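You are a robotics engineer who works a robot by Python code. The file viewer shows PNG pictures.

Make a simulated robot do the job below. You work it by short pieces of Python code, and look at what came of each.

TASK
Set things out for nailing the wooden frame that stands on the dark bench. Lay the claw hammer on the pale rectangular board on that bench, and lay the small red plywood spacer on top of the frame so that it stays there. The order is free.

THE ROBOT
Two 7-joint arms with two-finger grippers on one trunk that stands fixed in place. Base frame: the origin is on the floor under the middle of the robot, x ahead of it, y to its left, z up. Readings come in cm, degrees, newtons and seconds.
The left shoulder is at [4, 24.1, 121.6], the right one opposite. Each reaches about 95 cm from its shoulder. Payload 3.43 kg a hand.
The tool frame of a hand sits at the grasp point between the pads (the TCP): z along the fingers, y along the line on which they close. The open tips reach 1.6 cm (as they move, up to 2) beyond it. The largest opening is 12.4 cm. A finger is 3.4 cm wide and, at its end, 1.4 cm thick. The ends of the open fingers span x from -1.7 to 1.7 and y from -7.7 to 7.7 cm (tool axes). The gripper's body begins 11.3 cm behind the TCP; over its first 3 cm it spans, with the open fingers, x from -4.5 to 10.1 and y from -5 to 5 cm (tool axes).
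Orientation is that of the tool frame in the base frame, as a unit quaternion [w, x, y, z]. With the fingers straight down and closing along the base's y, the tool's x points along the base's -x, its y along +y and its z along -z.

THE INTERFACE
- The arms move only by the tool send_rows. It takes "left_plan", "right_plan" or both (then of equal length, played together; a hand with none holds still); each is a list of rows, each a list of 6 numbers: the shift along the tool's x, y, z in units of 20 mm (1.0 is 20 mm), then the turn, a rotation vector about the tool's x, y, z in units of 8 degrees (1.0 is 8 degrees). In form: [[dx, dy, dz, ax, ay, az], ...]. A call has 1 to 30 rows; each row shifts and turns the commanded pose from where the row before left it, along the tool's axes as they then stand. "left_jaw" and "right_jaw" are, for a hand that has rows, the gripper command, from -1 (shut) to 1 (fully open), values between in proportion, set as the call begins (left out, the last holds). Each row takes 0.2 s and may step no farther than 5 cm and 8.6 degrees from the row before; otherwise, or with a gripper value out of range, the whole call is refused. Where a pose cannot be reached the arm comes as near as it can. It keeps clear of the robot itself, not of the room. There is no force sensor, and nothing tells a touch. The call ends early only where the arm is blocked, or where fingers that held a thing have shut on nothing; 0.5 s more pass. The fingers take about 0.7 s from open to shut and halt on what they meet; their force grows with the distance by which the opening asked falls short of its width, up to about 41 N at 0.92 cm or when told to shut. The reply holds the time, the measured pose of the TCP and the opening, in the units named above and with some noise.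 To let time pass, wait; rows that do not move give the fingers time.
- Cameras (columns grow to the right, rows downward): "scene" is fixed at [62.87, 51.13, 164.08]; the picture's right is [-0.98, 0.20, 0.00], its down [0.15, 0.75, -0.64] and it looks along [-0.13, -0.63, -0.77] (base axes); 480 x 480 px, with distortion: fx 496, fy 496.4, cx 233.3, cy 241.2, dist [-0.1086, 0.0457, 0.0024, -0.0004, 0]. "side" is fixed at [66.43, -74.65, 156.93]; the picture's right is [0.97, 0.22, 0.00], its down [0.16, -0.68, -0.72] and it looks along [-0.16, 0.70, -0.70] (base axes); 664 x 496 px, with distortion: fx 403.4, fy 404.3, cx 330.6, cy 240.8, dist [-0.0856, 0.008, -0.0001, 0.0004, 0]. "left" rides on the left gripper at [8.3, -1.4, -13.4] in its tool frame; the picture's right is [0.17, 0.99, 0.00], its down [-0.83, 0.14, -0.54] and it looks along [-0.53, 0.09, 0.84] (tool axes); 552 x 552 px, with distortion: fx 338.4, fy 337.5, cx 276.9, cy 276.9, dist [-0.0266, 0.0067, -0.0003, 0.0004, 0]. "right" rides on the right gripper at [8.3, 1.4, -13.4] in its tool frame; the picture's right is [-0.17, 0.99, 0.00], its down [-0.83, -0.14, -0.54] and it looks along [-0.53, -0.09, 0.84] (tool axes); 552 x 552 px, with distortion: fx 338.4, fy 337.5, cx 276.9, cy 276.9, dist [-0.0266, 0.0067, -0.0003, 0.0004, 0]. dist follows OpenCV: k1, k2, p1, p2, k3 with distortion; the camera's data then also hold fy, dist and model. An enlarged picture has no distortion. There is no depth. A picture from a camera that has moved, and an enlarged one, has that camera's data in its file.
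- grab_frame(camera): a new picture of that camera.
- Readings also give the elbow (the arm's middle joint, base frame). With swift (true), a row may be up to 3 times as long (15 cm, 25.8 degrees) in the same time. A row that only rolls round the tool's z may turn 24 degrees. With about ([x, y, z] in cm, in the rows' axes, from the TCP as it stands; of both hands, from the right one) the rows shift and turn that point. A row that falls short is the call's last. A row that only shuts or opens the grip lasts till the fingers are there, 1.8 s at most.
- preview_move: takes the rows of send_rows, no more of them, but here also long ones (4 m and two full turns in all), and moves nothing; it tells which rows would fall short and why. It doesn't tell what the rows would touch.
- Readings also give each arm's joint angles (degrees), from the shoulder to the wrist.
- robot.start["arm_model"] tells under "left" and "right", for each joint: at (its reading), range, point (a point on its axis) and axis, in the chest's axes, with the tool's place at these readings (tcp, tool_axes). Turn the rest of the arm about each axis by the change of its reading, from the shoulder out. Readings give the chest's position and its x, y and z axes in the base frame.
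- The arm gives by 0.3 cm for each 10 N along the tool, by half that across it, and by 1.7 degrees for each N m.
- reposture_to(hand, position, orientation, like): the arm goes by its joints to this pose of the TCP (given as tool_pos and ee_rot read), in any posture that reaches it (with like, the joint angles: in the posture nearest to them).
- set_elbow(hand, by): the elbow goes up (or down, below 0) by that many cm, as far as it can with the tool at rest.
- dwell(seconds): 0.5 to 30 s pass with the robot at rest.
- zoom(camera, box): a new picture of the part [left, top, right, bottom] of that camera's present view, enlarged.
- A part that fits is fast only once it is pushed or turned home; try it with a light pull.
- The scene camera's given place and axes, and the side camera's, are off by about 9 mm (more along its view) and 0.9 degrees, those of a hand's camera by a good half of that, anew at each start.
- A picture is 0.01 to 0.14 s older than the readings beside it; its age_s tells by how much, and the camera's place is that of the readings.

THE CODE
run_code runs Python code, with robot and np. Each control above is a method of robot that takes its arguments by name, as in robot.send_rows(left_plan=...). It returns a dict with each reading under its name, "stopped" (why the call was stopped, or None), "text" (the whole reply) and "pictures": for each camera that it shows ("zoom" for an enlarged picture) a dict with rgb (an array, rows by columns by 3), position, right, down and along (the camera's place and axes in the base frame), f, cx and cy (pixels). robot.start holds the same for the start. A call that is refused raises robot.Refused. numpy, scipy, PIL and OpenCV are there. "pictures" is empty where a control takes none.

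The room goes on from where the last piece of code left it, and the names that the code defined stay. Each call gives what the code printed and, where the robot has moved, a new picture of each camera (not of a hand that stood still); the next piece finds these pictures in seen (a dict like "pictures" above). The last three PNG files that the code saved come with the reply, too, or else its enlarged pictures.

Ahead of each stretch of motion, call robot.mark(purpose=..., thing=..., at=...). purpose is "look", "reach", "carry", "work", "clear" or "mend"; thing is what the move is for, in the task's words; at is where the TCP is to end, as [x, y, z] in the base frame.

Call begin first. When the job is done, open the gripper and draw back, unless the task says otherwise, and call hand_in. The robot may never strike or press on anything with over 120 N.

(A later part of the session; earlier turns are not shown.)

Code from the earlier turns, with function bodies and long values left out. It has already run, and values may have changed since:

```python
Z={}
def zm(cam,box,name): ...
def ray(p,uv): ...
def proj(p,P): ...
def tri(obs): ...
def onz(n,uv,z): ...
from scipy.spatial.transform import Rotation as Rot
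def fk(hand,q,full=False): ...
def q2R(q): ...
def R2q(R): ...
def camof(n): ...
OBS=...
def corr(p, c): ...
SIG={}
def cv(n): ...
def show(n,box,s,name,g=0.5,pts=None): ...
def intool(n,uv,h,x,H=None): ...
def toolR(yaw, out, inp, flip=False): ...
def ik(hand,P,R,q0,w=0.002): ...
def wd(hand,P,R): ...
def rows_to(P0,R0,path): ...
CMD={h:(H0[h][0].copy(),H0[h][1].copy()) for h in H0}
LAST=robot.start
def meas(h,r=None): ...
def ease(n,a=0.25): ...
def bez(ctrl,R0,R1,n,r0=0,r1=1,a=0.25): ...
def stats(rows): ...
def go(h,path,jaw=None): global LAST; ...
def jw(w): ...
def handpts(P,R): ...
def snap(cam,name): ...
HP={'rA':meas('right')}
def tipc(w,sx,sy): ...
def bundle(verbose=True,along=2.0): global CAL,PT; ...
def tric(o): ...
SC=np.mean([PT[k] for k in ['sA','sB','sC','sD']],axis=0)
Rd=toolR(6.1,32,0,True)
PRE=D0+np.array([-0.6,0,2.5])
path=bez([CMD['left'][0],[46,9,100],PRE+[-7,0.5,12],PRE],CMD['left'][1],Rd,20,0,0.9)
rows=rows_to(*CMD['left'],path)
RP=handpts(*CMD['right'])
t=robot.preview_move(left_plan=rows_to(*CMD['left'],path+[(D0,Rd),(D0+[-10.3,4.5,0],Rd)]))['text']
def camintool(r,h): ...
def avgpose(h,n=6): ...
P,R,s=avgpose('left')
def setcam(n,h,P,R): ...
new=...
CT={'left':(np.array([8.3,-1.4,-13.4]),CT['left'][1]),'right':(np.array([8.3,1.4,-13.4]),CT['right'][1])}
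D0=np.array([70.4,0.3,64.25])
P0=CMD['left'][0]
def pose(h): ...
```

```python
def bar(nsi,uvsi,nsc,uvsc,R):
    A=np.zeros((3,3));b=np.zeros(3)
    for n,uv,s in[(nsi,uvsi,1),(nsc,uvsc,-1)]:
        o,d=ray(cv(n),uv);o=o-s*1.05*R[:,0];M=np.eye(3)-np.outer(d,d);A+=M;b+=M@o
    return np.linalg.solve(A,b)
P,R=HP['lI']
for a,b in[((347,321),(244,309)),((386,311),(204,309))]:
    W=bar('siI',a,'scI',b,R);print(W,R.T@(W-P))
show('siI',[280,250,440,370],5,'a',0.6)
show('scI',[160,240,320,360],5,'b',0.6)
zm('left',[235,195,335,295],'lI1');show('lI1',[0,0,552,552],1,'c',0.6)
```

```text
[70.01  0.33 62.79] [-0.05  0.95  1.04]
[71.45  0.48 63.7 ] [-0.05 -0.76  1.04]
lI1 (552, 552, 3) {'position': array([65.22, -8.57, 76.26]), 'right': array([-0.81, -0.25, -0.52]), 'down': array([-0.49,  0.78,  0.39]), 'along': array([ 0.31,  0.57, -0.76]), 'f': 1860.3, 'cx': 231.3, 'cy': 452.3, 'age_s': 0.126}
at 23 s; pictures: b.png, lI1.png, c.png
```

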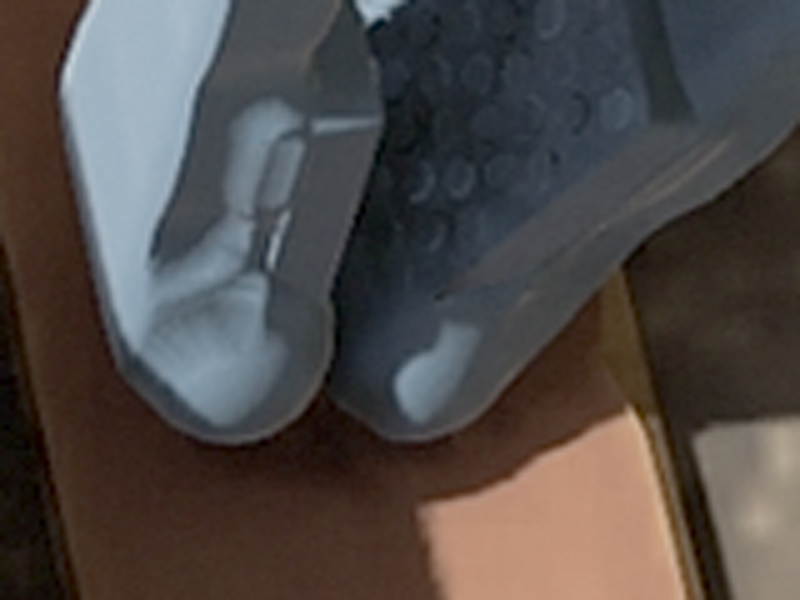

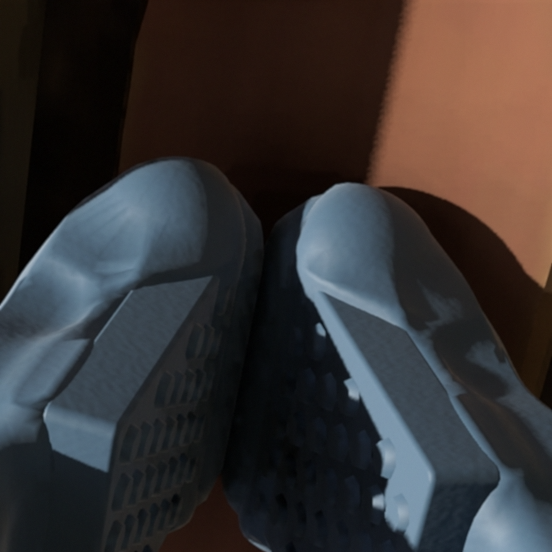

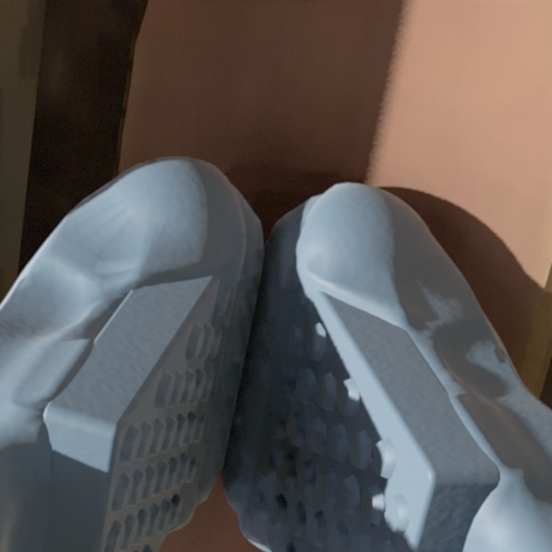

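```python
D1=np.array([60.2,4.8,64.03]);Da=np.array([70.4,0.3,64.03])
robot.mark(purpose='work',thing='red plywood spacer',at=[float(v) for v in D1])
r=go('left',[(Da+(D1-Da)*u,Rd) for u in [0,.03,.075,.12]])
HP['lJ']=pose('left');snap('left','lJ')
zm('side',[355,255,435,325],'siJ')
zm('scene',[120,320,200,400],'scJ')
```

```text
t 23.8 stopped None pos [69.36  0.61 64.3 ] err [ 0.18 -0.23  0.27] roterr [ 0.17 -0.39 -0.15] w 0.0 q [62.3, -5.8, -113.8, 35.7, -143.6, 49.8, -22.9] elbow [35.4, 17.46, 103.39]
campose [69.47  0.71 64.22] [ 0.3  -0.13  0.19] [ 0.   -0.47 -0.22]
siJ (498, 664, 3) {'position': array([ 66.43, -74.65, 156.93]), 'right': array([0.97, 0.22, 0.  ]), 'down': array([ 0.16, -0.68, -0.72]), 'along': array([-0.16,  0.7 , -0.7 ]), 'f': 2843.8, 'cx': -125.6, 'cy': -99.9, 'age_s': 0.116}
scJ (480, 480, 3) {'position': array([ 62.87,  51.13, 164.08]), 'right': array([-0.98,  0.2 ,  0.  ]), 'down': array([ 0.15,  0.75, -0.64]), 'along': array([-0.13, -0.63, -0.77]), 'f': 2906.7, 'cx': 674.6, 'cy': -462.3, 'age_s': 0.129}
at 24 s; pictures: scene, left, side, siJ.png, scJ.png
```

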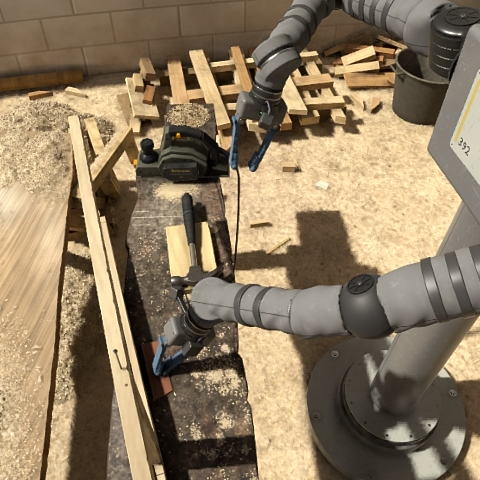

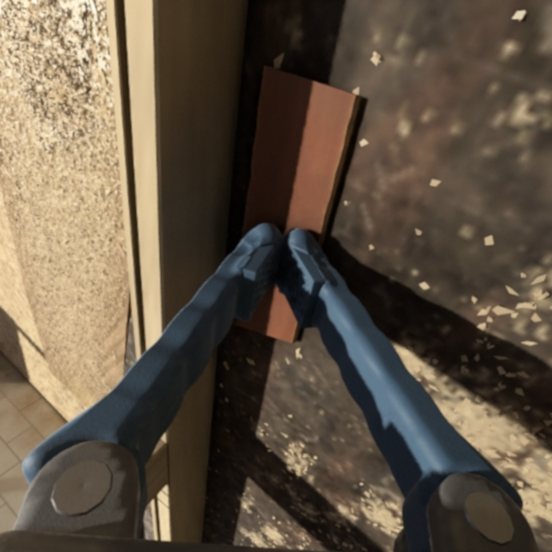

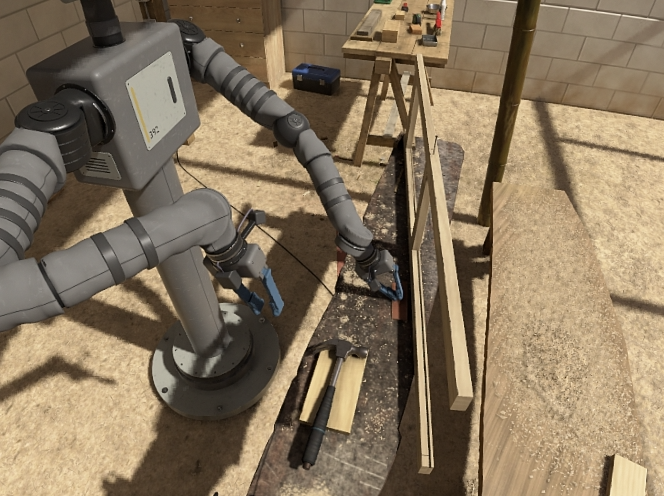

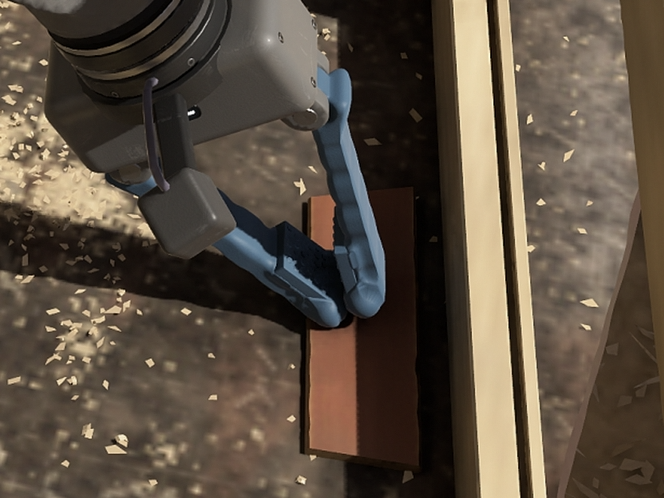

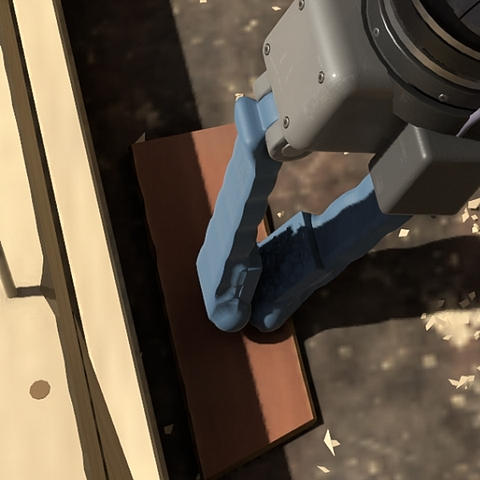

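```python
zb=61.75;zt=62.28
yaw=6.5;c=np.array([np.cos(np.radians(yaw)),np.sin(np.radians(yaw)),0]);l=np.array([-c[1],c[0],0]);up=np.array([0,0,1.])
def cl(P): return np.array([P@c,P@l,P[2]])
for n,uv in [('si5',(384,330)),('si5',(391,470)),('l2',(60,338)),('l2',(300,348)),('sc4',(143,300)),('sc4',(181,470)),('lH1',(238,0)),('lH1',(218,165)),('lH1',(165,551))]:
    print('railfoot',n,cl(onz(cv(n),uv,zb)))
for n,uv in [('si5',(412,330)),('si5',(419,470)),('l2',(60,414)),('l2',(300,424)),('sc4',(133,300)),('sc4',(172,470)),('lH1',(101,0)),('lH1',(87,300))]:
    print('railtop',n,cl(onz(cv(n),uv,66.72)))
for n,uv in [('siJ',(418,465)),('siJ',(413,187)),('scJ',(133,143)),('lJ',(264,67)),('lJ',(246,222))]:
    print('spacer far top',n,cl(onz(cv(n),uv,zt)))
for n,uv in [('si5',(222,407)),('si5',(354.5,428))]:
    print('old spacer foot',cl(onz(cv(n),uv,zb)))
def tipl(w,sy=1,sx=0):
    y=w/2+0.83; return np.array([sx*1.0,sy*y,-10+np.sqrt(11.35**2-(y-3.6)**2)])
def tcp_for(tip,R,w,sx=-1): return np.array(tip)-R@tipl(w,1,sx)
for out in [44,48,52,56]:
    print(out,[round(wd('left',tcp_for(72.95*c-7.0*l+62.7*up,toolR(yaw,out,i,True),5.6),toolR(yaw,out,i,True)),2) for i in (0,-3,-6,-9,-12)])
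print(cl(SC))
```

```text
railfoot si5 [ 73.84 -10.65  61.75]
railfoot si5 [ 73.88 -16.62  61.75]
railfoot l2 [ 73.84 -17.29  61.75]
railfoot l2 [73.85 -7.56 61.75]
railfoot sc4 [73.74 -6.24 61.75]
railfoot sc4 [73.72  0.69 61.75]
railfoot lH1 [ 74.   -11.43  61.75]
railfoot lH1 [73.91 -7.21 61.75]
railfoot lH1 [73.84  8.03 61.75]
railtop si5 [ 73.96 -14.26  66.72]
railtop si5 [ 73.97 -19.92  66.72]
railtop l2 [ 73.88 -16.    66.72]
railtop l2 [73.9  -6.76 66.72]
railtop sc4 [73.86 -3.91 66.72]
railtop sc4 [73.79  2.71 66.72]
railtop lH1 [ 73.97 -11.92  66.72]
railtop lH1 [73.92 -5.2  66.72]
spacer far top siJ [ 72.37 -15.05  62.28]
spacer far top siJ [72.53 -0.71 62.28]
spacer far top scJ [ 72.26 -15.1   62.28]
spacer far top lJ [ 72.38 -14.93  62.28]
spacer far top lJ [72.36 -7.78 62.28]
old spacer foot [ 68.02 -14.64  61.75]
old spacer foot [ 72.66 -15.01  61.75]
44 [np.float64(70.77), np.float64(70.27), np.float64(69.82), np.float64(69.41), np.float64(69.06)]
48 [np.float64(70.36), np.float64(69.88), np.float64(69.45), np.float64(69.06), np.float64(68.72)]
52 [np.float64(70.1), np.float64(69.65), np.float64(69.24), np.float64(68.87), np.float64(68.55)]
56 [np.float64(70.01), np.float64(69.58), np.float64(69.2), np.float64(68.85), np.float64(68.55)]
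[70.33 -8.14 62.08]
at 24 s; pictures: none, as the robot has not moved
```

```python
W=5.6
def hook(cc,ll,z,out,inp):
    R=toolR(yaw,out,inp,True);return tcp_for(cc*c+ll*l+z*up,R,W),R
P0,R0=CMD['left']
Pa=69.5*c-7.3*l+67.7*up;Ra=toolR(yaw,38,-1,True)
p1=bez([P0,P0+[0,0,2],Pa],R0,Ra,4,0.2,1,a=0.4)
Hv=hook(73.0,-7.1,64.2,52,-4)
p2=bez([Pa,Pa+2*c+1.0*up,Hv[0]],Ra,Hv[1],7,a=0.4)
p3=[hook(73.0,-7.1,62.62,52,-4)]
p4=[hook(73-11*u,-7.1+2*u,62.62,52-12*max(0,(u-.3)/.7),-4) for u in ease(12)]
def raild(P):
    q=cl(P);dx=max(73.85-q[0],q[0]-76.45,0);dz=max(q[2]-66.75,0);return np.hypot(dx,dz)
q=LAST['left_joint angles']
for i,(P,R) in enumerate(p1+p2+p3+p4):
    w=0 if i<3 else W
    ds=[min(raild(P+R@(tipl(w,sy)*(1-t)+t*np.array([0,sy*4,-10]))) for t in np.linspace(0,1,20)) for sy in(1,-1)]
    q,e=ik('left',P,R,q)
    print(cl(P),cl(P+R@tipl(w,1,-1)),np.array(ds),q.round(),round(e,2))
print(stats(rows_to(P0,R0,p1+p2+p3+p4)))
print(robot.preview_move(left_plan=rows_to(P0,R0,p1+p2+p3+p4+[(np.array([59.6,.65,67.5]),toolR(yaw,20,0,True)),(np.array([59.6,.65,63.8]),toolR(yaw,0,0,True))]))['text'])
```

```text
[68.84 -7.   64.5 ] [68.67 -6.   63.21] [5.18 3.78] [  63.   -5. -114.   37. -144.   50.  -23.] 0.0
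[68.99 -7.07 65.9 ] [68.87 -6.08 64.6 ] [4.98 3.61] [  65.   -3. -115.   43. -148.   52.  -17.] 0.0
[69.34 -7.23 67.26] [69.28 -6.25 65.95] [4.57 3.25] [  66.   -2. -116.   47. -153.   54.  -12.] 0.0
[69.5 -7.3 67.7] [67.47 -6.36 64.38] [6.38 2.22] [  67.   -2. -116.   48. -155.   55.  -10.] 0.0
[69.68 -7.3  67.79] [67.69 -6.37 64.45] [6.16 2.3 ] [  67.   -2. -116.   48. -156.   54.   -9.] 0.0
[70.26 -7.32 68.01] [68.36 -6.41 64.6 ] [5.48 2.58] [  66.   -2. -117.   48. -158.   54.   -7.] 0.0
[71.25 -7.39 68.23] [69.54 -6.52 64.72] [4.31 2.98] [  66.   -2. -117.   46. -162.   53.   -4.] 0.0
[72.39 -7.53 68.26] [70.88 -6.71 64.65] [2.97 3.22] [  65.   -4. -120.   43. -164.   50.    2.] 0.0
[73.39 -7.69 68.14] [72.06 -6.92 64.44] [1.78 3.29] [  65.   -7. -126.   38. -164.   47.    9.] 0.0
[73.98 -7.8  68.  ] [72.77 -7.05 64.27] [1.08 3.35] [  64.   -8. -129.   35. -164.   45.   12.] 0.0
[74.17 -7.84 67.95] [73.  -7.1 64.2] [0.85 3.38] [  64.   -9. -130.   34. -164.   44.   14.] 0.0
[74.17 -7.84 66.37] [73.   -7.1  62.62] [0.85 1.94] [  60.  -12. -129.   24. -163.   40.   12.] 0.0
[73.97 -7.8  66.37] [72.8  -7.06 62.62] [1.05 1.84] [  60.  -11. -129.   26. -163.   41.   13.] 0.0
[73.36 -7.69 66.37] [72.19 -6.95 62.62] [1.66 1.66] [  62.  -10. -132.   31. -164.   43.   16.] 0.0
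[72.34 -7.51 66.37] [71.17 -6.77 62.62] [2.68 1.65] [  65.   -9. -137.   37. -164.   46.   21.] 0.0
[71.12 -7.28 66.37] [69.94 -6.54 62.62] [3.91 1.65] [  67.   -9. -142.   43. -164.   49.   26.] 0.0
[69.99 -7.06 66.34] [68.72 -6.32 62.62] [5.13 1.61] [  69.   -8. -142.   48. -164.   50.   26.] 0.0
[68.89 -6.85 66.3 ] [67.5  -6.1  62.62] [6.35 2.07] [  71.   -7. -142.   52. -163.   51.   26.] 0.0
[67.79 -6.63 66.25] [66.28 -5.88 62.62] [7.57 2.86] [  72.   -6. -141.   56. -162.   52.   25.] 0.0
[66.68 -6.41 66.2 ] [65.06 -5.66 62.62] [8.79 3.79] [  73.   -5. -141.   59. -161.   52.   25.] 0.0
[65.58 -6.19 66.14] [63.83 -5.43 62.62] [10.02  4.77] [  74.   -4. -141.   62. -159.   52.   24.] 0.0
[64.65 -6.01 66.09] [62.81 -5.25 62.62] [11.04  5.62] [  75.   -4. -141.   64. -158.   52.   24.] 0.0
[64.1  -5.9  66.06] [62.2  -5.14 62.62] [11.65  6.14] [  76.   -3. -141.   65. -158.   52.   24.] 0.0
[63.91 -5.86 66.05] [62.   -5.1  62.62] [11.85  6.32] [  76.   -3. -141.   66. -157.   52.   23.] 0.0
(np.float64(1.5799999999999985), np.float64(3.3970776014284287))
every row is in reach
at 24 s; pictures: scene, side
```

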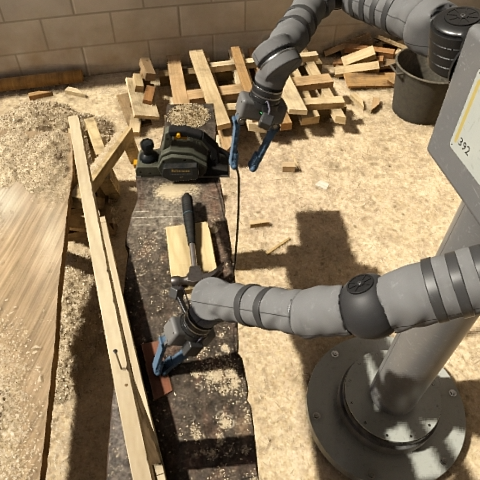

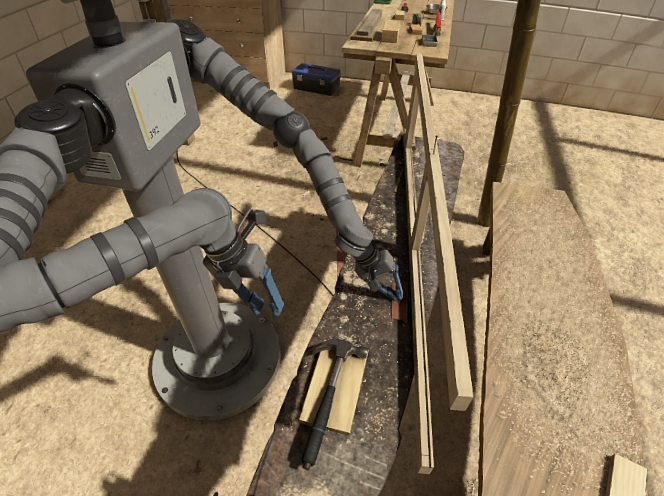

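```python
Hv=hook(72.8,-7.1,63.8,52,-4)
p2=bez([Pa,Pa+2*c+1.0*up,Hv[0]],Ra,Hv[1],7,a=0.4)
robot.mark(purpose='mend',thing='red plywood spacer',at=[float(v) for v in Pa])
r=go('left',p1)
robot.mark(purpose='reach',thing='red plywood spacer',at=[float(v) for v in p3[0][0]])
r=go('left',p2,jw(W))
HP['lK']=pose('left');snap('left','lK')
zm('side',[365,255,445,325],'siK')
zm('scene',[110,320,190,400],'scK')
zm('left',[270,170,410,310],'lK1')
```

```text
t 25.1 stopped None pos [69.81  0.5  67.57] err [-0.07 -0.11 -0.13] roterr [ 0.15 -0.07 -0.27] w 0.0 q [66.6, -1.6, -116.9, 48.4, -154.8, 54.2, -9.7] elbow [37.04, 20.38, 105.99]
t 26.9 stopped None pos [74.28  0.64 67.6 ] err [-0.1   0.06  0.05] roterr [-0.15 -0.04 -0.03] w 5.61 q [63.1, -9.1, -129.7, 32.9, -165.0, 44.0, 14.4] elbow [34.94, 15.76, 103.55]
campose [74.5   0.66 67.46] [ 0.12  0.08 -0.09] [-0.28 -0.26 -0.11]
siK (498, 664, 3) {'position': array([ 66.43, -74.65, 156.93]), 'right': array([0.97, 0.22, 0.  ]), 'down': array([ 0.16, -0.68, -0.72]), 'along': array([-0.16,  0.7 , -0.7 ]), 'f': 2840.1, 'cx': -196.2, 'cy': -99.7, 'age_s': 0.119}
scK (480, 480, 3) {'position': array([ 62.87,  51.13, 164.08]), 'right': array([-0.98,  0.2 ,  0.  ]), 'down': array([ 0.15,  0.75, -0.64]), 'along': array([-0.13, -0.63, -0.77]), 'f': 2903.7, 'cx': 733.3, 'cy': -462.3, 'age_s': 0.132}
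lK1 (552, 552, 3) {'position': array([65.67, -7.95, 77.37]), 'right': array([-0.58, -0.29, -0.76]), 'down': array([-0.6 ,  0.78,  0.16]), 'along': array([ 0.55,  0.55, -0.62]), 'f': 1323.4, 'cx': 27.7, 'cy': 421.4, 'age_s': 0.107}
at 27 s; pictures: scene, left, side, siK.png, scK.png, lK1.png
```

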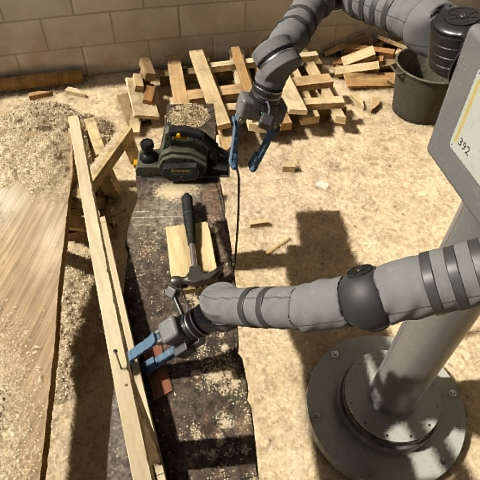

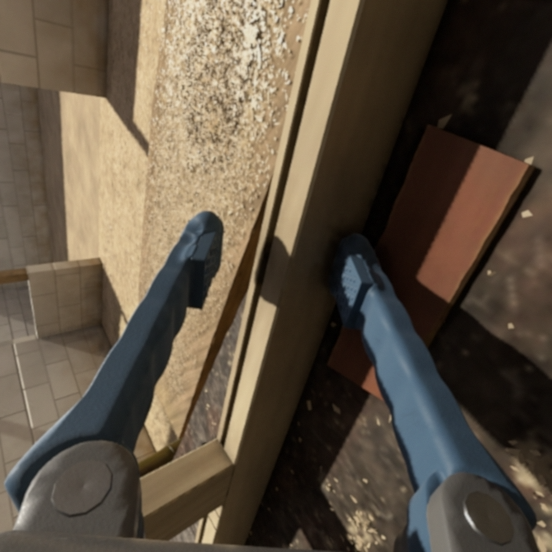

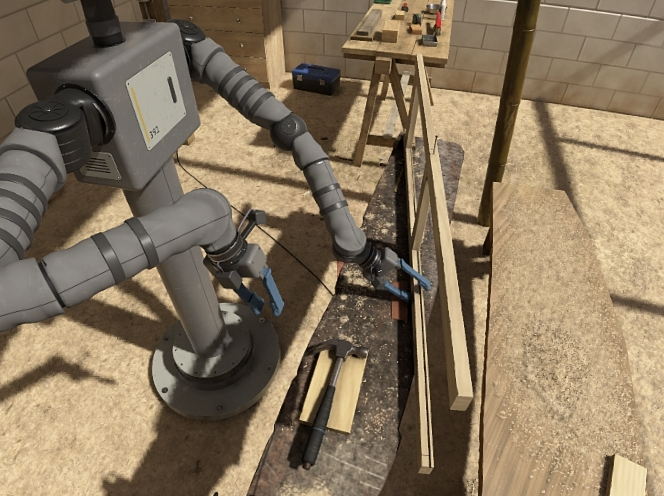

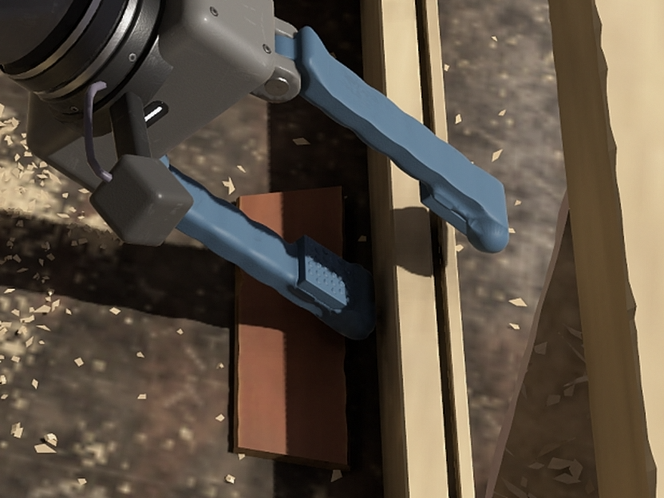

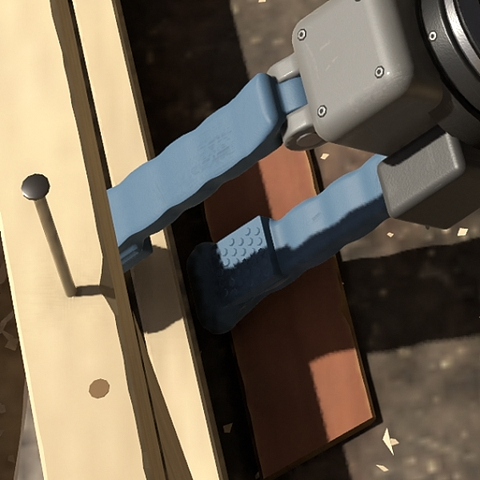

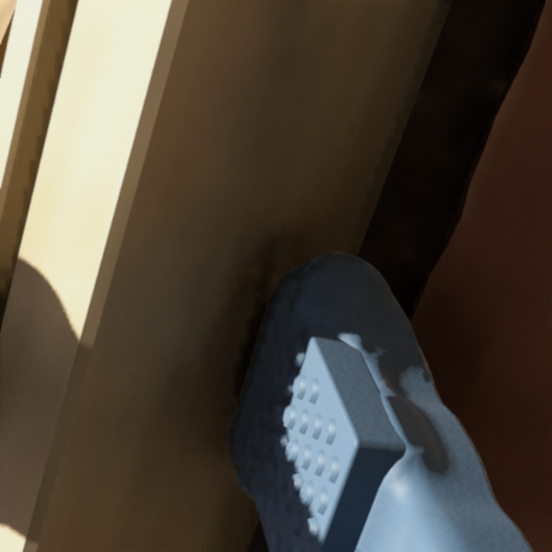

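```python
P,R=HP['lK']
Wt=bar('siK',(357,322),'scK',(217,316),R);print(cl(Wt),R.T@(Wt-P),cl(CMD['left'][0]+CMD['left'][1]@tipl(W)))
def ov(n,box,s,name,g=0.45):
    pts=[proj(cv(n),cc*c+ll*l+z*up) for cc,z in[(73.85,Wt[2])] for ll in np.arange(-11,-5,.5)]+[proj(cv(n),Wt+s_*R[:,0]) for s_ in(-1.05,1.05)]
    show(n,box,s,name,g,pts)
ov('siK',[260,220,420,360],5,'a');ov('scK',[160,210,320,350],5,'b')
```

```text
[72.77 -7.95 63.55] [-0.11  3.91  1.34] [72.8  -8.1  63.87]
at 27 s; pictures: a.png, b.png
```

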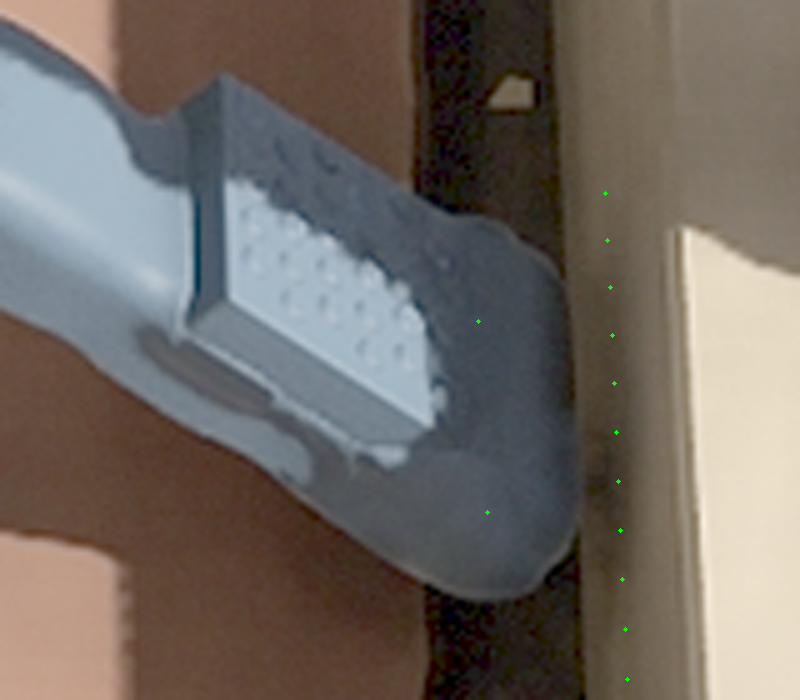

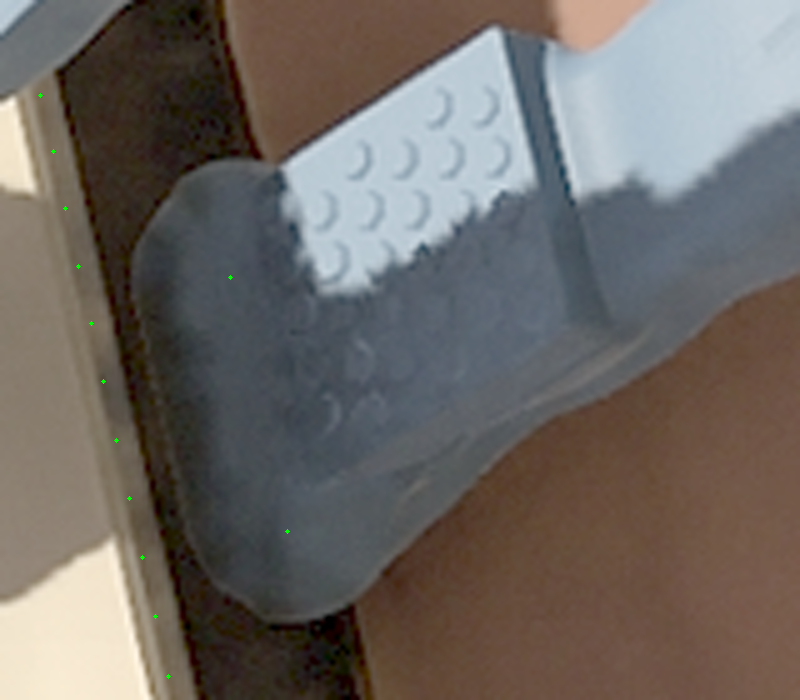

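```python
ZH=62.72
END=hook(62,-5.1,ZH,40,-4)
robot.mark(purpose='work',thing='red plywood spacer',at=[float(v) for v in END[0]])
path=[hook(72.98,-7.1,63.3,52,-4),hook(73.04,-7.1,62.92,52,-4),hook(73.04,-7.1,ZH,52,-4),hook(72.9,-7.08,ZH,52,-4),hook(72.5,-7.0,ZH,52,-4),hook(72.0,-6.92,ZH,52,-4),hook(71.6,-6.85,ZH,52,-4)]
r=go('left',path)
HP['lL']=pose('left');snap('left','lL')
zm('side',[365,255,445,325],'siL')
zm('scene',[110,320,190,400],'scL')
zm('left',[270,170,410,310],'lL1')
```

```text
t 28.7 stopped None pos [73.25  0.69 66.77] err [ 0.09 -0.01  0.3 ] roterr [ 0.1  -0.54 -0.09] w 5.49 q [64.0, -9.2, -134.5, 35.7, -165.2, 45.4, 19.1] elbow [35.23, 16.17, 103.91]
campose [73.36  0.64 66.74] [ 0.2  -0.05  0.27] [-0.09 -0.65 -0.3 ]
siL (498, 664, 3) {'position': array([ 66.43, -74.65, 156.93]), 'right': array([0.97, 0.22, 0.  ]), 'down': array([ 0.16, -0.68, -0.72]), 'along': array([-0.16,  0.7 , -0.7 ]), 'f': 2840.1, 'cx': -196.2, 'cy': -99.7, 'age_s': 0.111}
scL (480, 480, 3) {'position': array([ 62.87,  51.13, 164.08]), 'right': array([-0.98,  0.2 ,  0.  ]), 'down': array([ 0.15,  0.75, -0.64]), 'along': array([-0.13, -0.63, -0.77]), 'f': 2903.7, 'cx': 733.3, 'cy': -462.3, 'age_s': 0.124}
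lL1 (552, 552, 3) {'position': array([64.43, -7.97, 76.56]), 'right': array([-0.57, -0.28, -0.77]), 'down': array([-0.6 ,  0.78,  0.16]), 'along': array([ 0.56,  0.55, -0.62]), 'f': 1323.4, 'cx': 27.7, 'cy': 421.4, 'age_s': 0.098}
at 29 s; pictures: scene, left, side, siL.png, scL.png, lL1.png
```

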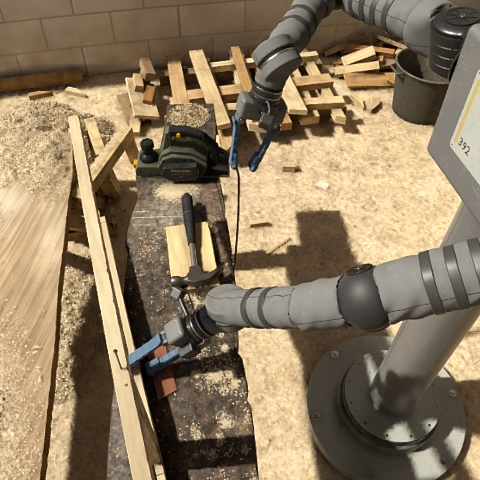

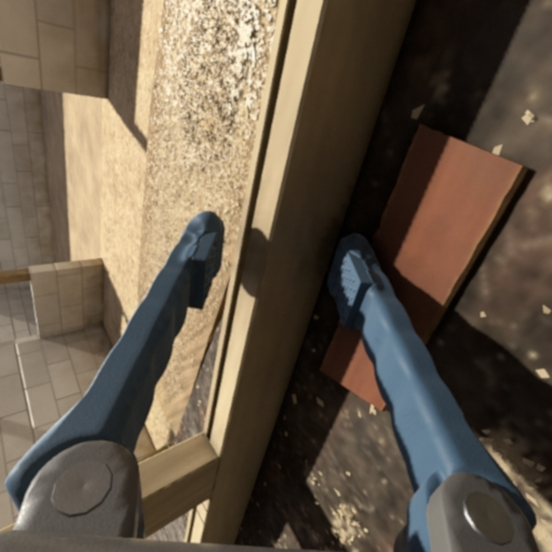

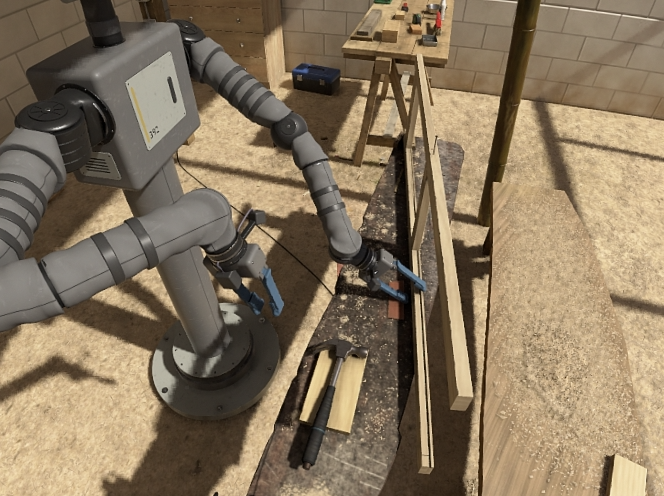

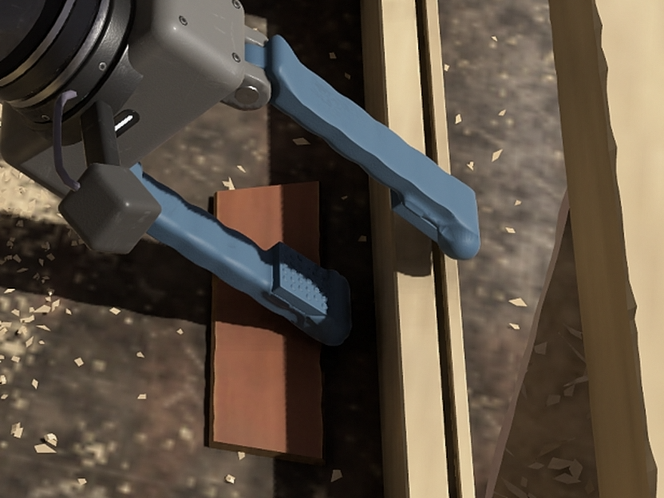

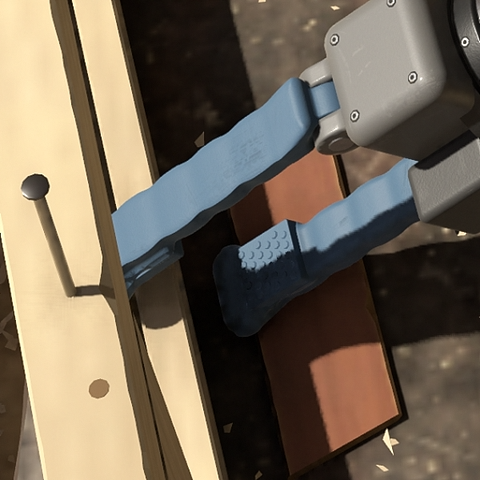

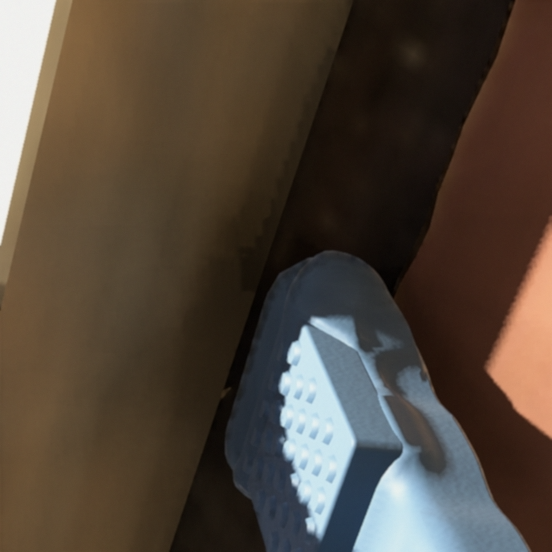

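```python
path=[hook(71.6-10*u,-6.85+1.9*u,ZH,52-12*max(0,(u-.2)/.8),-4+2*u) for u in ease(10)]
robot.mark(purpose='work',thing='red plywood spacer',at=[float(v) for v in path[-1][0]])
r=go('left',path)
HP['lM']=pose('left');snap('left','lM')
zm('side',[310,250,390,320],'siM')
zm('scene',[165,325,255,415],'scM')
```

```text
t 31.1 stopped None pos [63.65  1.42 66.02] err [-0.11  0.02 -0.1 ] roterr [ 0.24 -0.23  0.02] w 5.6 q [74.8, -2.8, -138.4, 65.8, -158.4, 56.0, 19.1] elbow [38.44, 19.94, 109.75]
campose [63.85  1.38 65.98] [ 0.08 -0.01 -0.14] [-0.12 -0.43 -0.17]
siM (498, 664, 3) {'position': array([ 66.43, -74.65, 156.93]), 'right': array([0.97, 0.22, 0.  ]), 'down': array([ 0.16, -0.68, -0.72]), 'along': array([-0.16,  0.7 , -0.7 ]), 'f': 2858.6, 'cx': 193.6, 'cy': -65.2, 'age_s': 0.117}
scM (480, 480, 3) {'position': array([ 62.87,  51.13, 164.08]), 'right': array([-0.98,  0.2 ,  0.  ]), 'down': array([ 0.15,  0.75, -0.64]), 'along': array([-0.13, -0.63, -0.77]), 'f': 2591.1, 'cx': 363.2, 'cy': -438.4, 'age_s': 0.13}
at 31 s; pictures: scene, left, side, siM.png, scM.png
```

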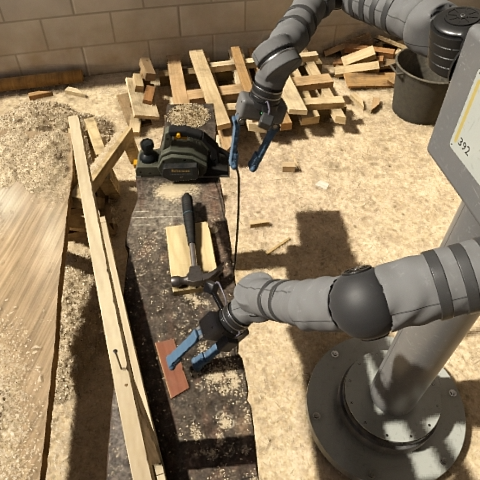

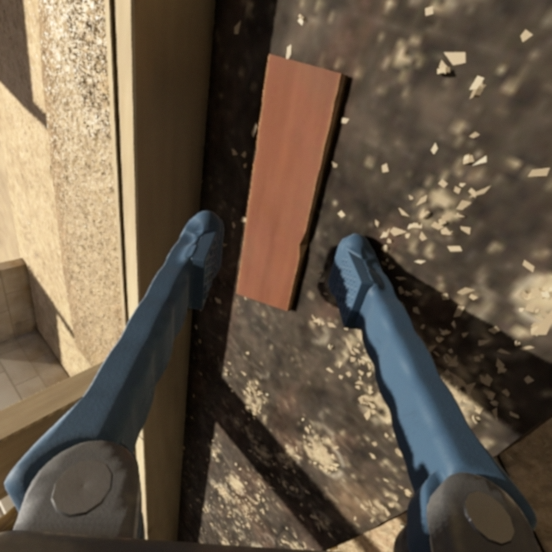

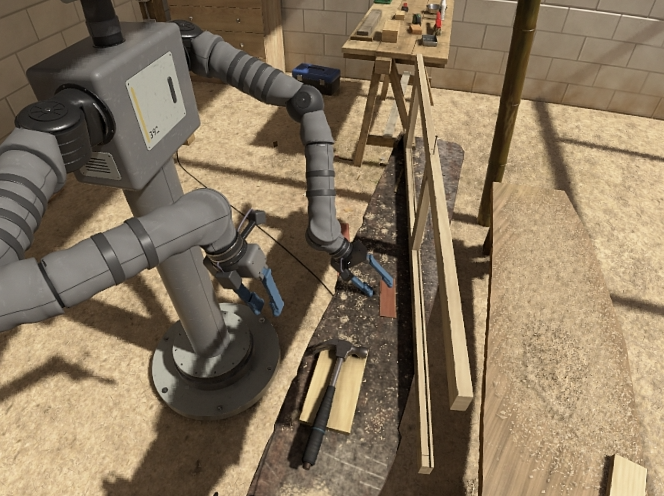

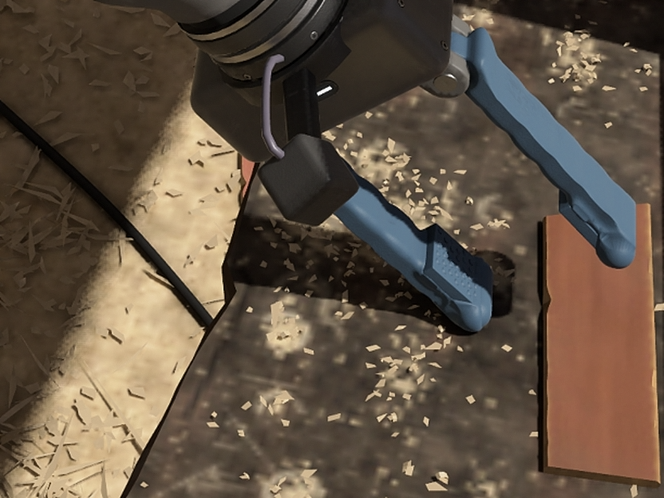

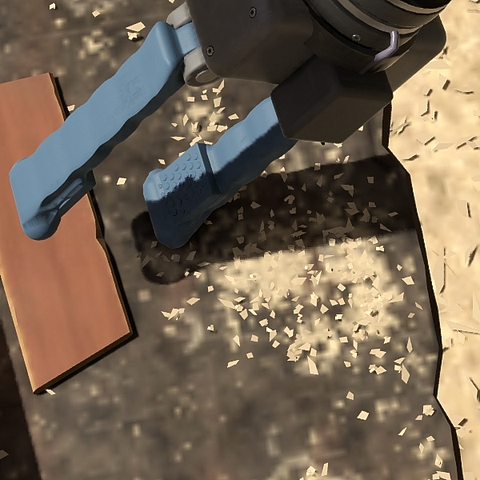

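```python
zm('side',[350,268,430,330],'siN')
zm('scene',[135,328,215,408],'scN')
zm('left',[160,40,440,320],'lN')
P,R=HP['lM']
Wt=bar('siM',(472,314),'scM',(172,231),R);print(cl(Wt),R.T@(Wt-P),cl(CMD['left'][0]+CMD['left'][1]@tipl(W)))
Wt=bar('siM',(618,251),'scM',(39,222),R);print(cl(Wt),R.T@(Wt-P))
for o in [dict(siM=(659,483),lM=(269,55)),dict(siM=(546,467),lM=(342,73),scM=(49,73)),dict(siM=(546,216),lM=(290,310),scM=(131,332)),dict(siM=(648,203),lM=(237,293),scM=(35,390))]:
    P,e=tric(o);print(P,cl(P),e)
```

```text
siN (498, 664, 3) {'position': array([ 66.43, -74.65, 156.93]), 'right': array([0.97, 0.22, 0.  ]), 'down': array([ 0.16, -0.68, -0.72]), 'along': array([-0.16,  0.7 , -0.7 ]), 'f': 3206.6, 'cx': -143.8, 'cy': -216.2, 'age_s': 0.117}
scN (480, 480, 3) {'position': array([ 62.87,  51.13, 164.08]), 'right': array([-0.98,  0.2 ,  0.  ]), 'down': array([ 0.15,  0.75, -0.64]), 'along': array([-0.13, -0.63, -0.77]), 'f': 2906.7, 'cx': 585.7, 'cy': -509.6, 'age_s': 0.13}
lN (552, 552, 3) {'position': array([57.14, -7.28, 77.4 ]), 'right': array([-0.73, -0.27, -0.63]), 'down': array([-0.55,  0.78,  0.29]), 'along': array([ 0.42,  0.56, -0.72]), 'f': 656.4, 'cx': 230.4, 'cy': 467.6, 'age_s': 0.104}
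[61.53 -6.01 62.47] [0.03 3.85 1.34] [61.6  -5.95 62.75]
[67.02 -5.85 67.14] [ 0.03 -3.36  1.34]
[70.45 -6.36 62.13] [ 69.28 -14.3   62.13] [0.08, 0.08]
[65.98 -6.7  62.28] [ 64.8  -14.12  62.28] [0.08, 0.09, 0.02]
[64.15  6.11 62.25] [64.43 -1.19 62.25] [0.04, 0.02, 0.05]
[68.38  7.81 62.31] [68.82  0.01 62.31] [0.03, 0.04, 0.03]
at 31 s; pictures: siN.png, scN.png, lN.png
```

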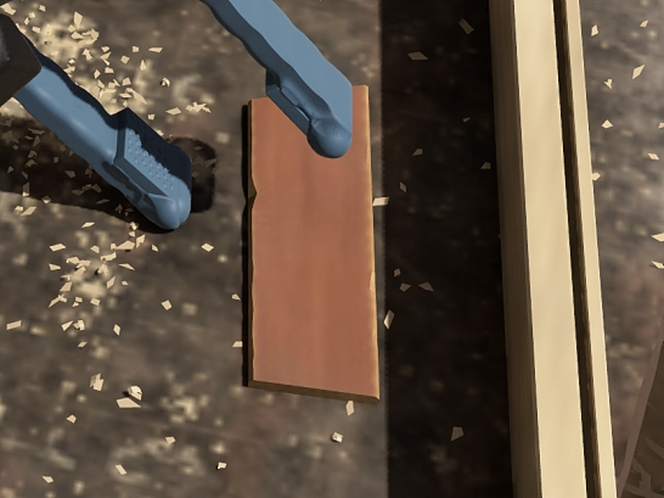

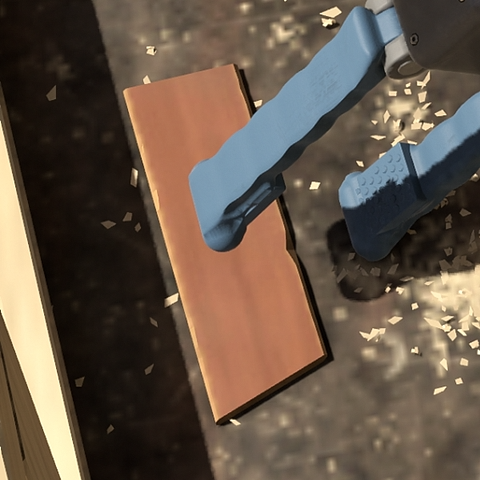

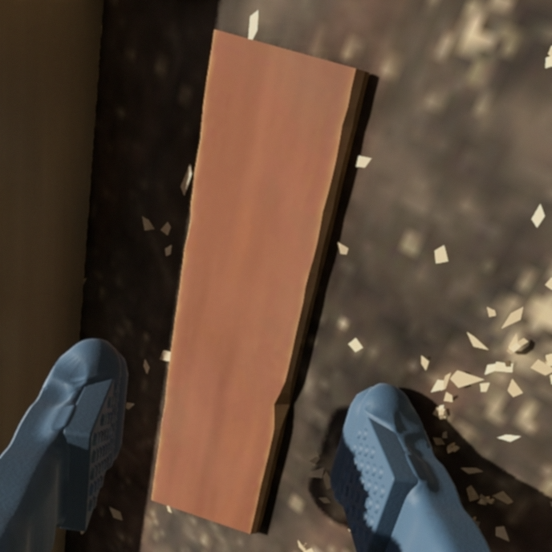

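```python
def hk(cc,ll,z,out,inp,w=0,yw=8.2):
    R=toolR(yw,out,inp,True);return tcp_for(cc*c+ll*l+z*up,R,w),R
for out in [22,24,26,28,30]:
    print(out,[round(wd('left',*hk(70.3,-6.2,62.6,out,i)),2) for i in (0,-3,-6,-9,-12)])
```

```text
22 [np.float64(72.06), np.float64(71.49), np.float64(70.97), np.float64(70.51), np.float64(70.09)]
24 [np.float64(71.6), np.float64(71.03), np.float64(70.52), np.float64(70.05), np.float64(69.64)]
26 [np.float64(71.17), np.float64(70.61), np.float64(70.09), np.float64(69.63), np.float64(69.23)]
28 [np.float64(70.77), np.float64(70.21), np.float64(69.71), np.float64(69.25), np.float64(68.85)]
30 [np.float64(70.4), np.float64(69.85), np.float64(69.35), np.float64(68.9), np.float64(68.51)]
at 31 s; pictures: none, as the robot has not moved
```

```python
for out in [36,38,40,42,44]:
    print(out,[round(wd('left',*hk(70.3,-6.3,62.65,out,i,12.4)),2) for i in (0,-2,-4,-6)])
OUT,INP=41,-3
B0=hk(70.3,-6.3,62.65,OUT,INP,12.4)
P0,R0=CMD['left']
Pa=68.0*c-6.6*l+70.4*up
p1=bez([P0,P0+[0.5,0,3.3],Pa],R0,B0[1],4,a=0.3)
p2=bez([Pa,Pa+5*c+0.6*up,B0[0]+[0,0,3.5],B0[0]+[0,0,1.5],B0[0]],B0[1],B0[1],8,a=0.35)
p3=[hk(70.3-8.0*u,-6.3+1.2*u,62.65,OUT-8*u,INP*(1-u),12.4) for u in ease(12)]
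for i,(P,R) in enumerate(p1+p2+p3):
    w=W if i<3 else 12.4
    ds=[min(raild(P+R@(tipl(w,sy)*(1-t)+t*np.array([0,sy*4,-10]))) for t in np.linspace(0,1,20)) for sy in(1,-1)]
    print(cl(P),cl(P+R@tipl(w,1,-1)),np.array(ds))
t=robot.preview_move(left_plan=rows_to(P0,R0,p1+p2+p3))['text'];print(t,stats(rows_to(P0,R0,p1+p2+p3)))
```

```text
36 [np.float64(71.45), np.float64(71.06), np.float64(70.68), np.float64(70.33)]
38 [np.float64(70.98), np.float64(70.58), np.float64(70.21), np.float64(69.86)]
40 [np.float64(70.54), np.float64(70.15), np.float64(69.78), np.float64(69.43)]
42 [np.float64(70.13), np.float64(69.74), np.float64(69.38), np.float64(69.03)]
44 [np.float64(69.76), np.float64(69.37), np.float64(69.01), np.float64(68.67)]
[63.75 -5.86 67.07] [61.84 -5.   63.67] [12.01  6.66]
[65.05 -6.08 68.99] [63.15 -5.26 65.57] [10.68  6.28]
[67.07 -6.44 70.12] [65.19 -5.65 66.68] [8.64 5.68]
[68.  -6.6 70.4] [63.21 -6.02 65.12] [10.61  7.64]
[68.31 -6.6  70.44] [63.52 -6.02 65.16] [10.3   7.68]
[69.24 -6.61 70.55] [64.46 -6.02 65.28] [9.36 7.79]
[70.8  -6.64 70.73] [66.01 -6.05 65.45] [7.81 7.97]
[72.55 -6.7  70.82] [67.76 -6.12 65.55] [6.06 8.29]
[74.24 -6.8  70.47] [69.46 -6.22 65.19] [4.37 8.52]
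[75.02 -6.88 69.17] [70.23 -6.29 63.9 ] [3.59 7.78]
[75.09 -6.88 68.24] [70.3  -6.3  62.96] [3.52 7.03]
[75.09 -6.88 67.93] [70.3  -6.3  62.65] [3.52 6.78]
[74.95 -6.87 67.91] [70.15 -6.28 62.65] [3.67 6.69]
[74.55 -6.82 67.87] [69.71 -6.21 62.65] [4.11 6.41]
[73.88 -6.73 67.81] [68.97 -6.1  62.65] [4.85 5.95]
[73.07 -6.63 67.73] [68.08 -5.97 62.65] [5.74 5.41]
[72.26 -6.52 67.64] [67.19 -5.83 62.65] [6.63 4.92]
[71.44 -6.42 67.56] [66.3  -5.7  62.65] [7.52 4.52]
[70.63 -6.31 67.47] [65.41 -5.57 62.65] [8.41 4.22]
[69.82 -6.21 67.39] [64.52 -5.43 62.65] [9.3  4.02]
[69.  -6.1 67.3] [63.63 -5.3  62.65] [10.19  3.84]
[68.32 -6.01 67.23] [62.89 -5.19 62.65] [10.93  3.68]
[67.91 -5.96 67.18] [62.45 -5.12 62.65] [11.37  3.59]
[67.78 -5.94 67.17] [62.3  -5.1  62.65] [11.52  3.56]
every row is in reach (np.float64(2.3444670707580593), np.float64(0.9493325757198139))
at 31 s; pictures: scene, side
```

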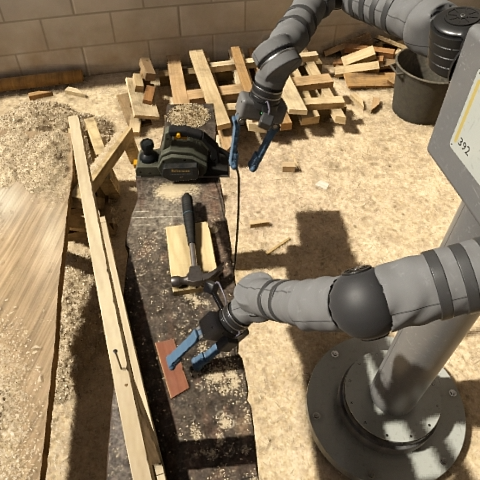

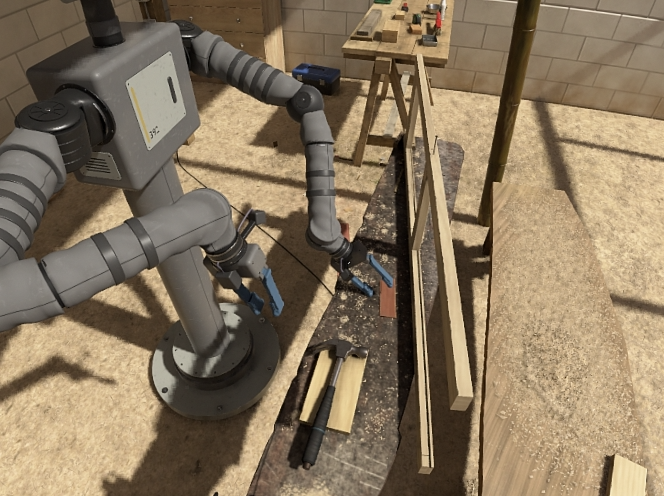

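```python
OUT,INP=42,-3.5
B0=hk(70.4,-6.3,62.65,OUT,INP,12.4);print(wd('left',*B0))
p1=bez([P0,P0+[0.5,0,3.3],Pa],R0,B0[1],4,a=0.3)
p2=bez([Pa,Pa+5*c+0.3*up,B0[0]+[0,0,3.0],B0[0]+[0,0,1.5],B0[0]],B0[1],B0[1],9,a=0.4)
robot.mark(purpose='mend',thing='red plywood spacer',at=[float(v) for v in B0[0]])
r=go('left',p1);r=go('left',p2,1)
HP['lO']=pose('left');snap('left','lO')
zm('side',[350,268,430,330],'siO')
zm('scene',[135,328,215,408],'scO')
zm('left',[350,190,510,350],'lO1')
```

```text
69.539580299218
t 32.4 stopped None pos [68.2   1.12 70.43] err [-0.11 -0.02  0.03] roterr [ 0.16 -0.06 -0.18] w 5.6 q [78.1, -2.5, -135.6, 62.9, -153.8, 54.4, 14.8] elbow [39.24, 20.4, 111.72]
t 34.7 stopped None pos [75.2   1.68 68.05] err [-0.19 -0.03  0.04] roterr [ 0.05  0.04 -0.14] w 12.4 q [65.9, -10.1, -129.7, 27.2, -135.9, 38.6, -8.1] elbow [35.75, 15.58, 105.04]
campose [75.31  1.73 68.01] [-0.07  0.02 -0.  ] [-0.05 -0.27 -0.2 ]
siO (498, 664, 3) {'position': array([ 66.43, -74.65, 156.93]), 'right': array([0.97, 0.22, 0.  ]), 'down': array([ 0.16, -0.68, -0.72]), 'along': array([-0.16,  0.7 , -0.7 ]), 'f': 3206.6, 'cx': -143.8, 'cy': -216.2, 'age_s': 0.1}
scO (480, 480, 3) {'position': array([ 62.87,  51.13, 164.08]), 'right': array([-0.98,  0.2 ,  0.  ]), 'down': array([ 0.15,  0.75, -0.64]), 'along': array([-0.13, -0.63, -0.77]), 'f': 2906.7, 'cx': 585.7, 'cy': -509.6, 'age_s': 0.113}
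lO1 (552, 552, 3) {'position': array([68.47, -6.91, 79.37]), 'right': array([-0.7 , -0.31, -0.65]), 'down': array([-0.58,  0.77,  0.26]), 'along': array([ 0.42,  0.56, -0.71]), 'f': 1148.4, 'cx': -248.4, 'cy': 299.5, 'age_s': 0.121}
at 35 s; pictures: scene, left, side, siO.png, scO.png, lO1.png
```

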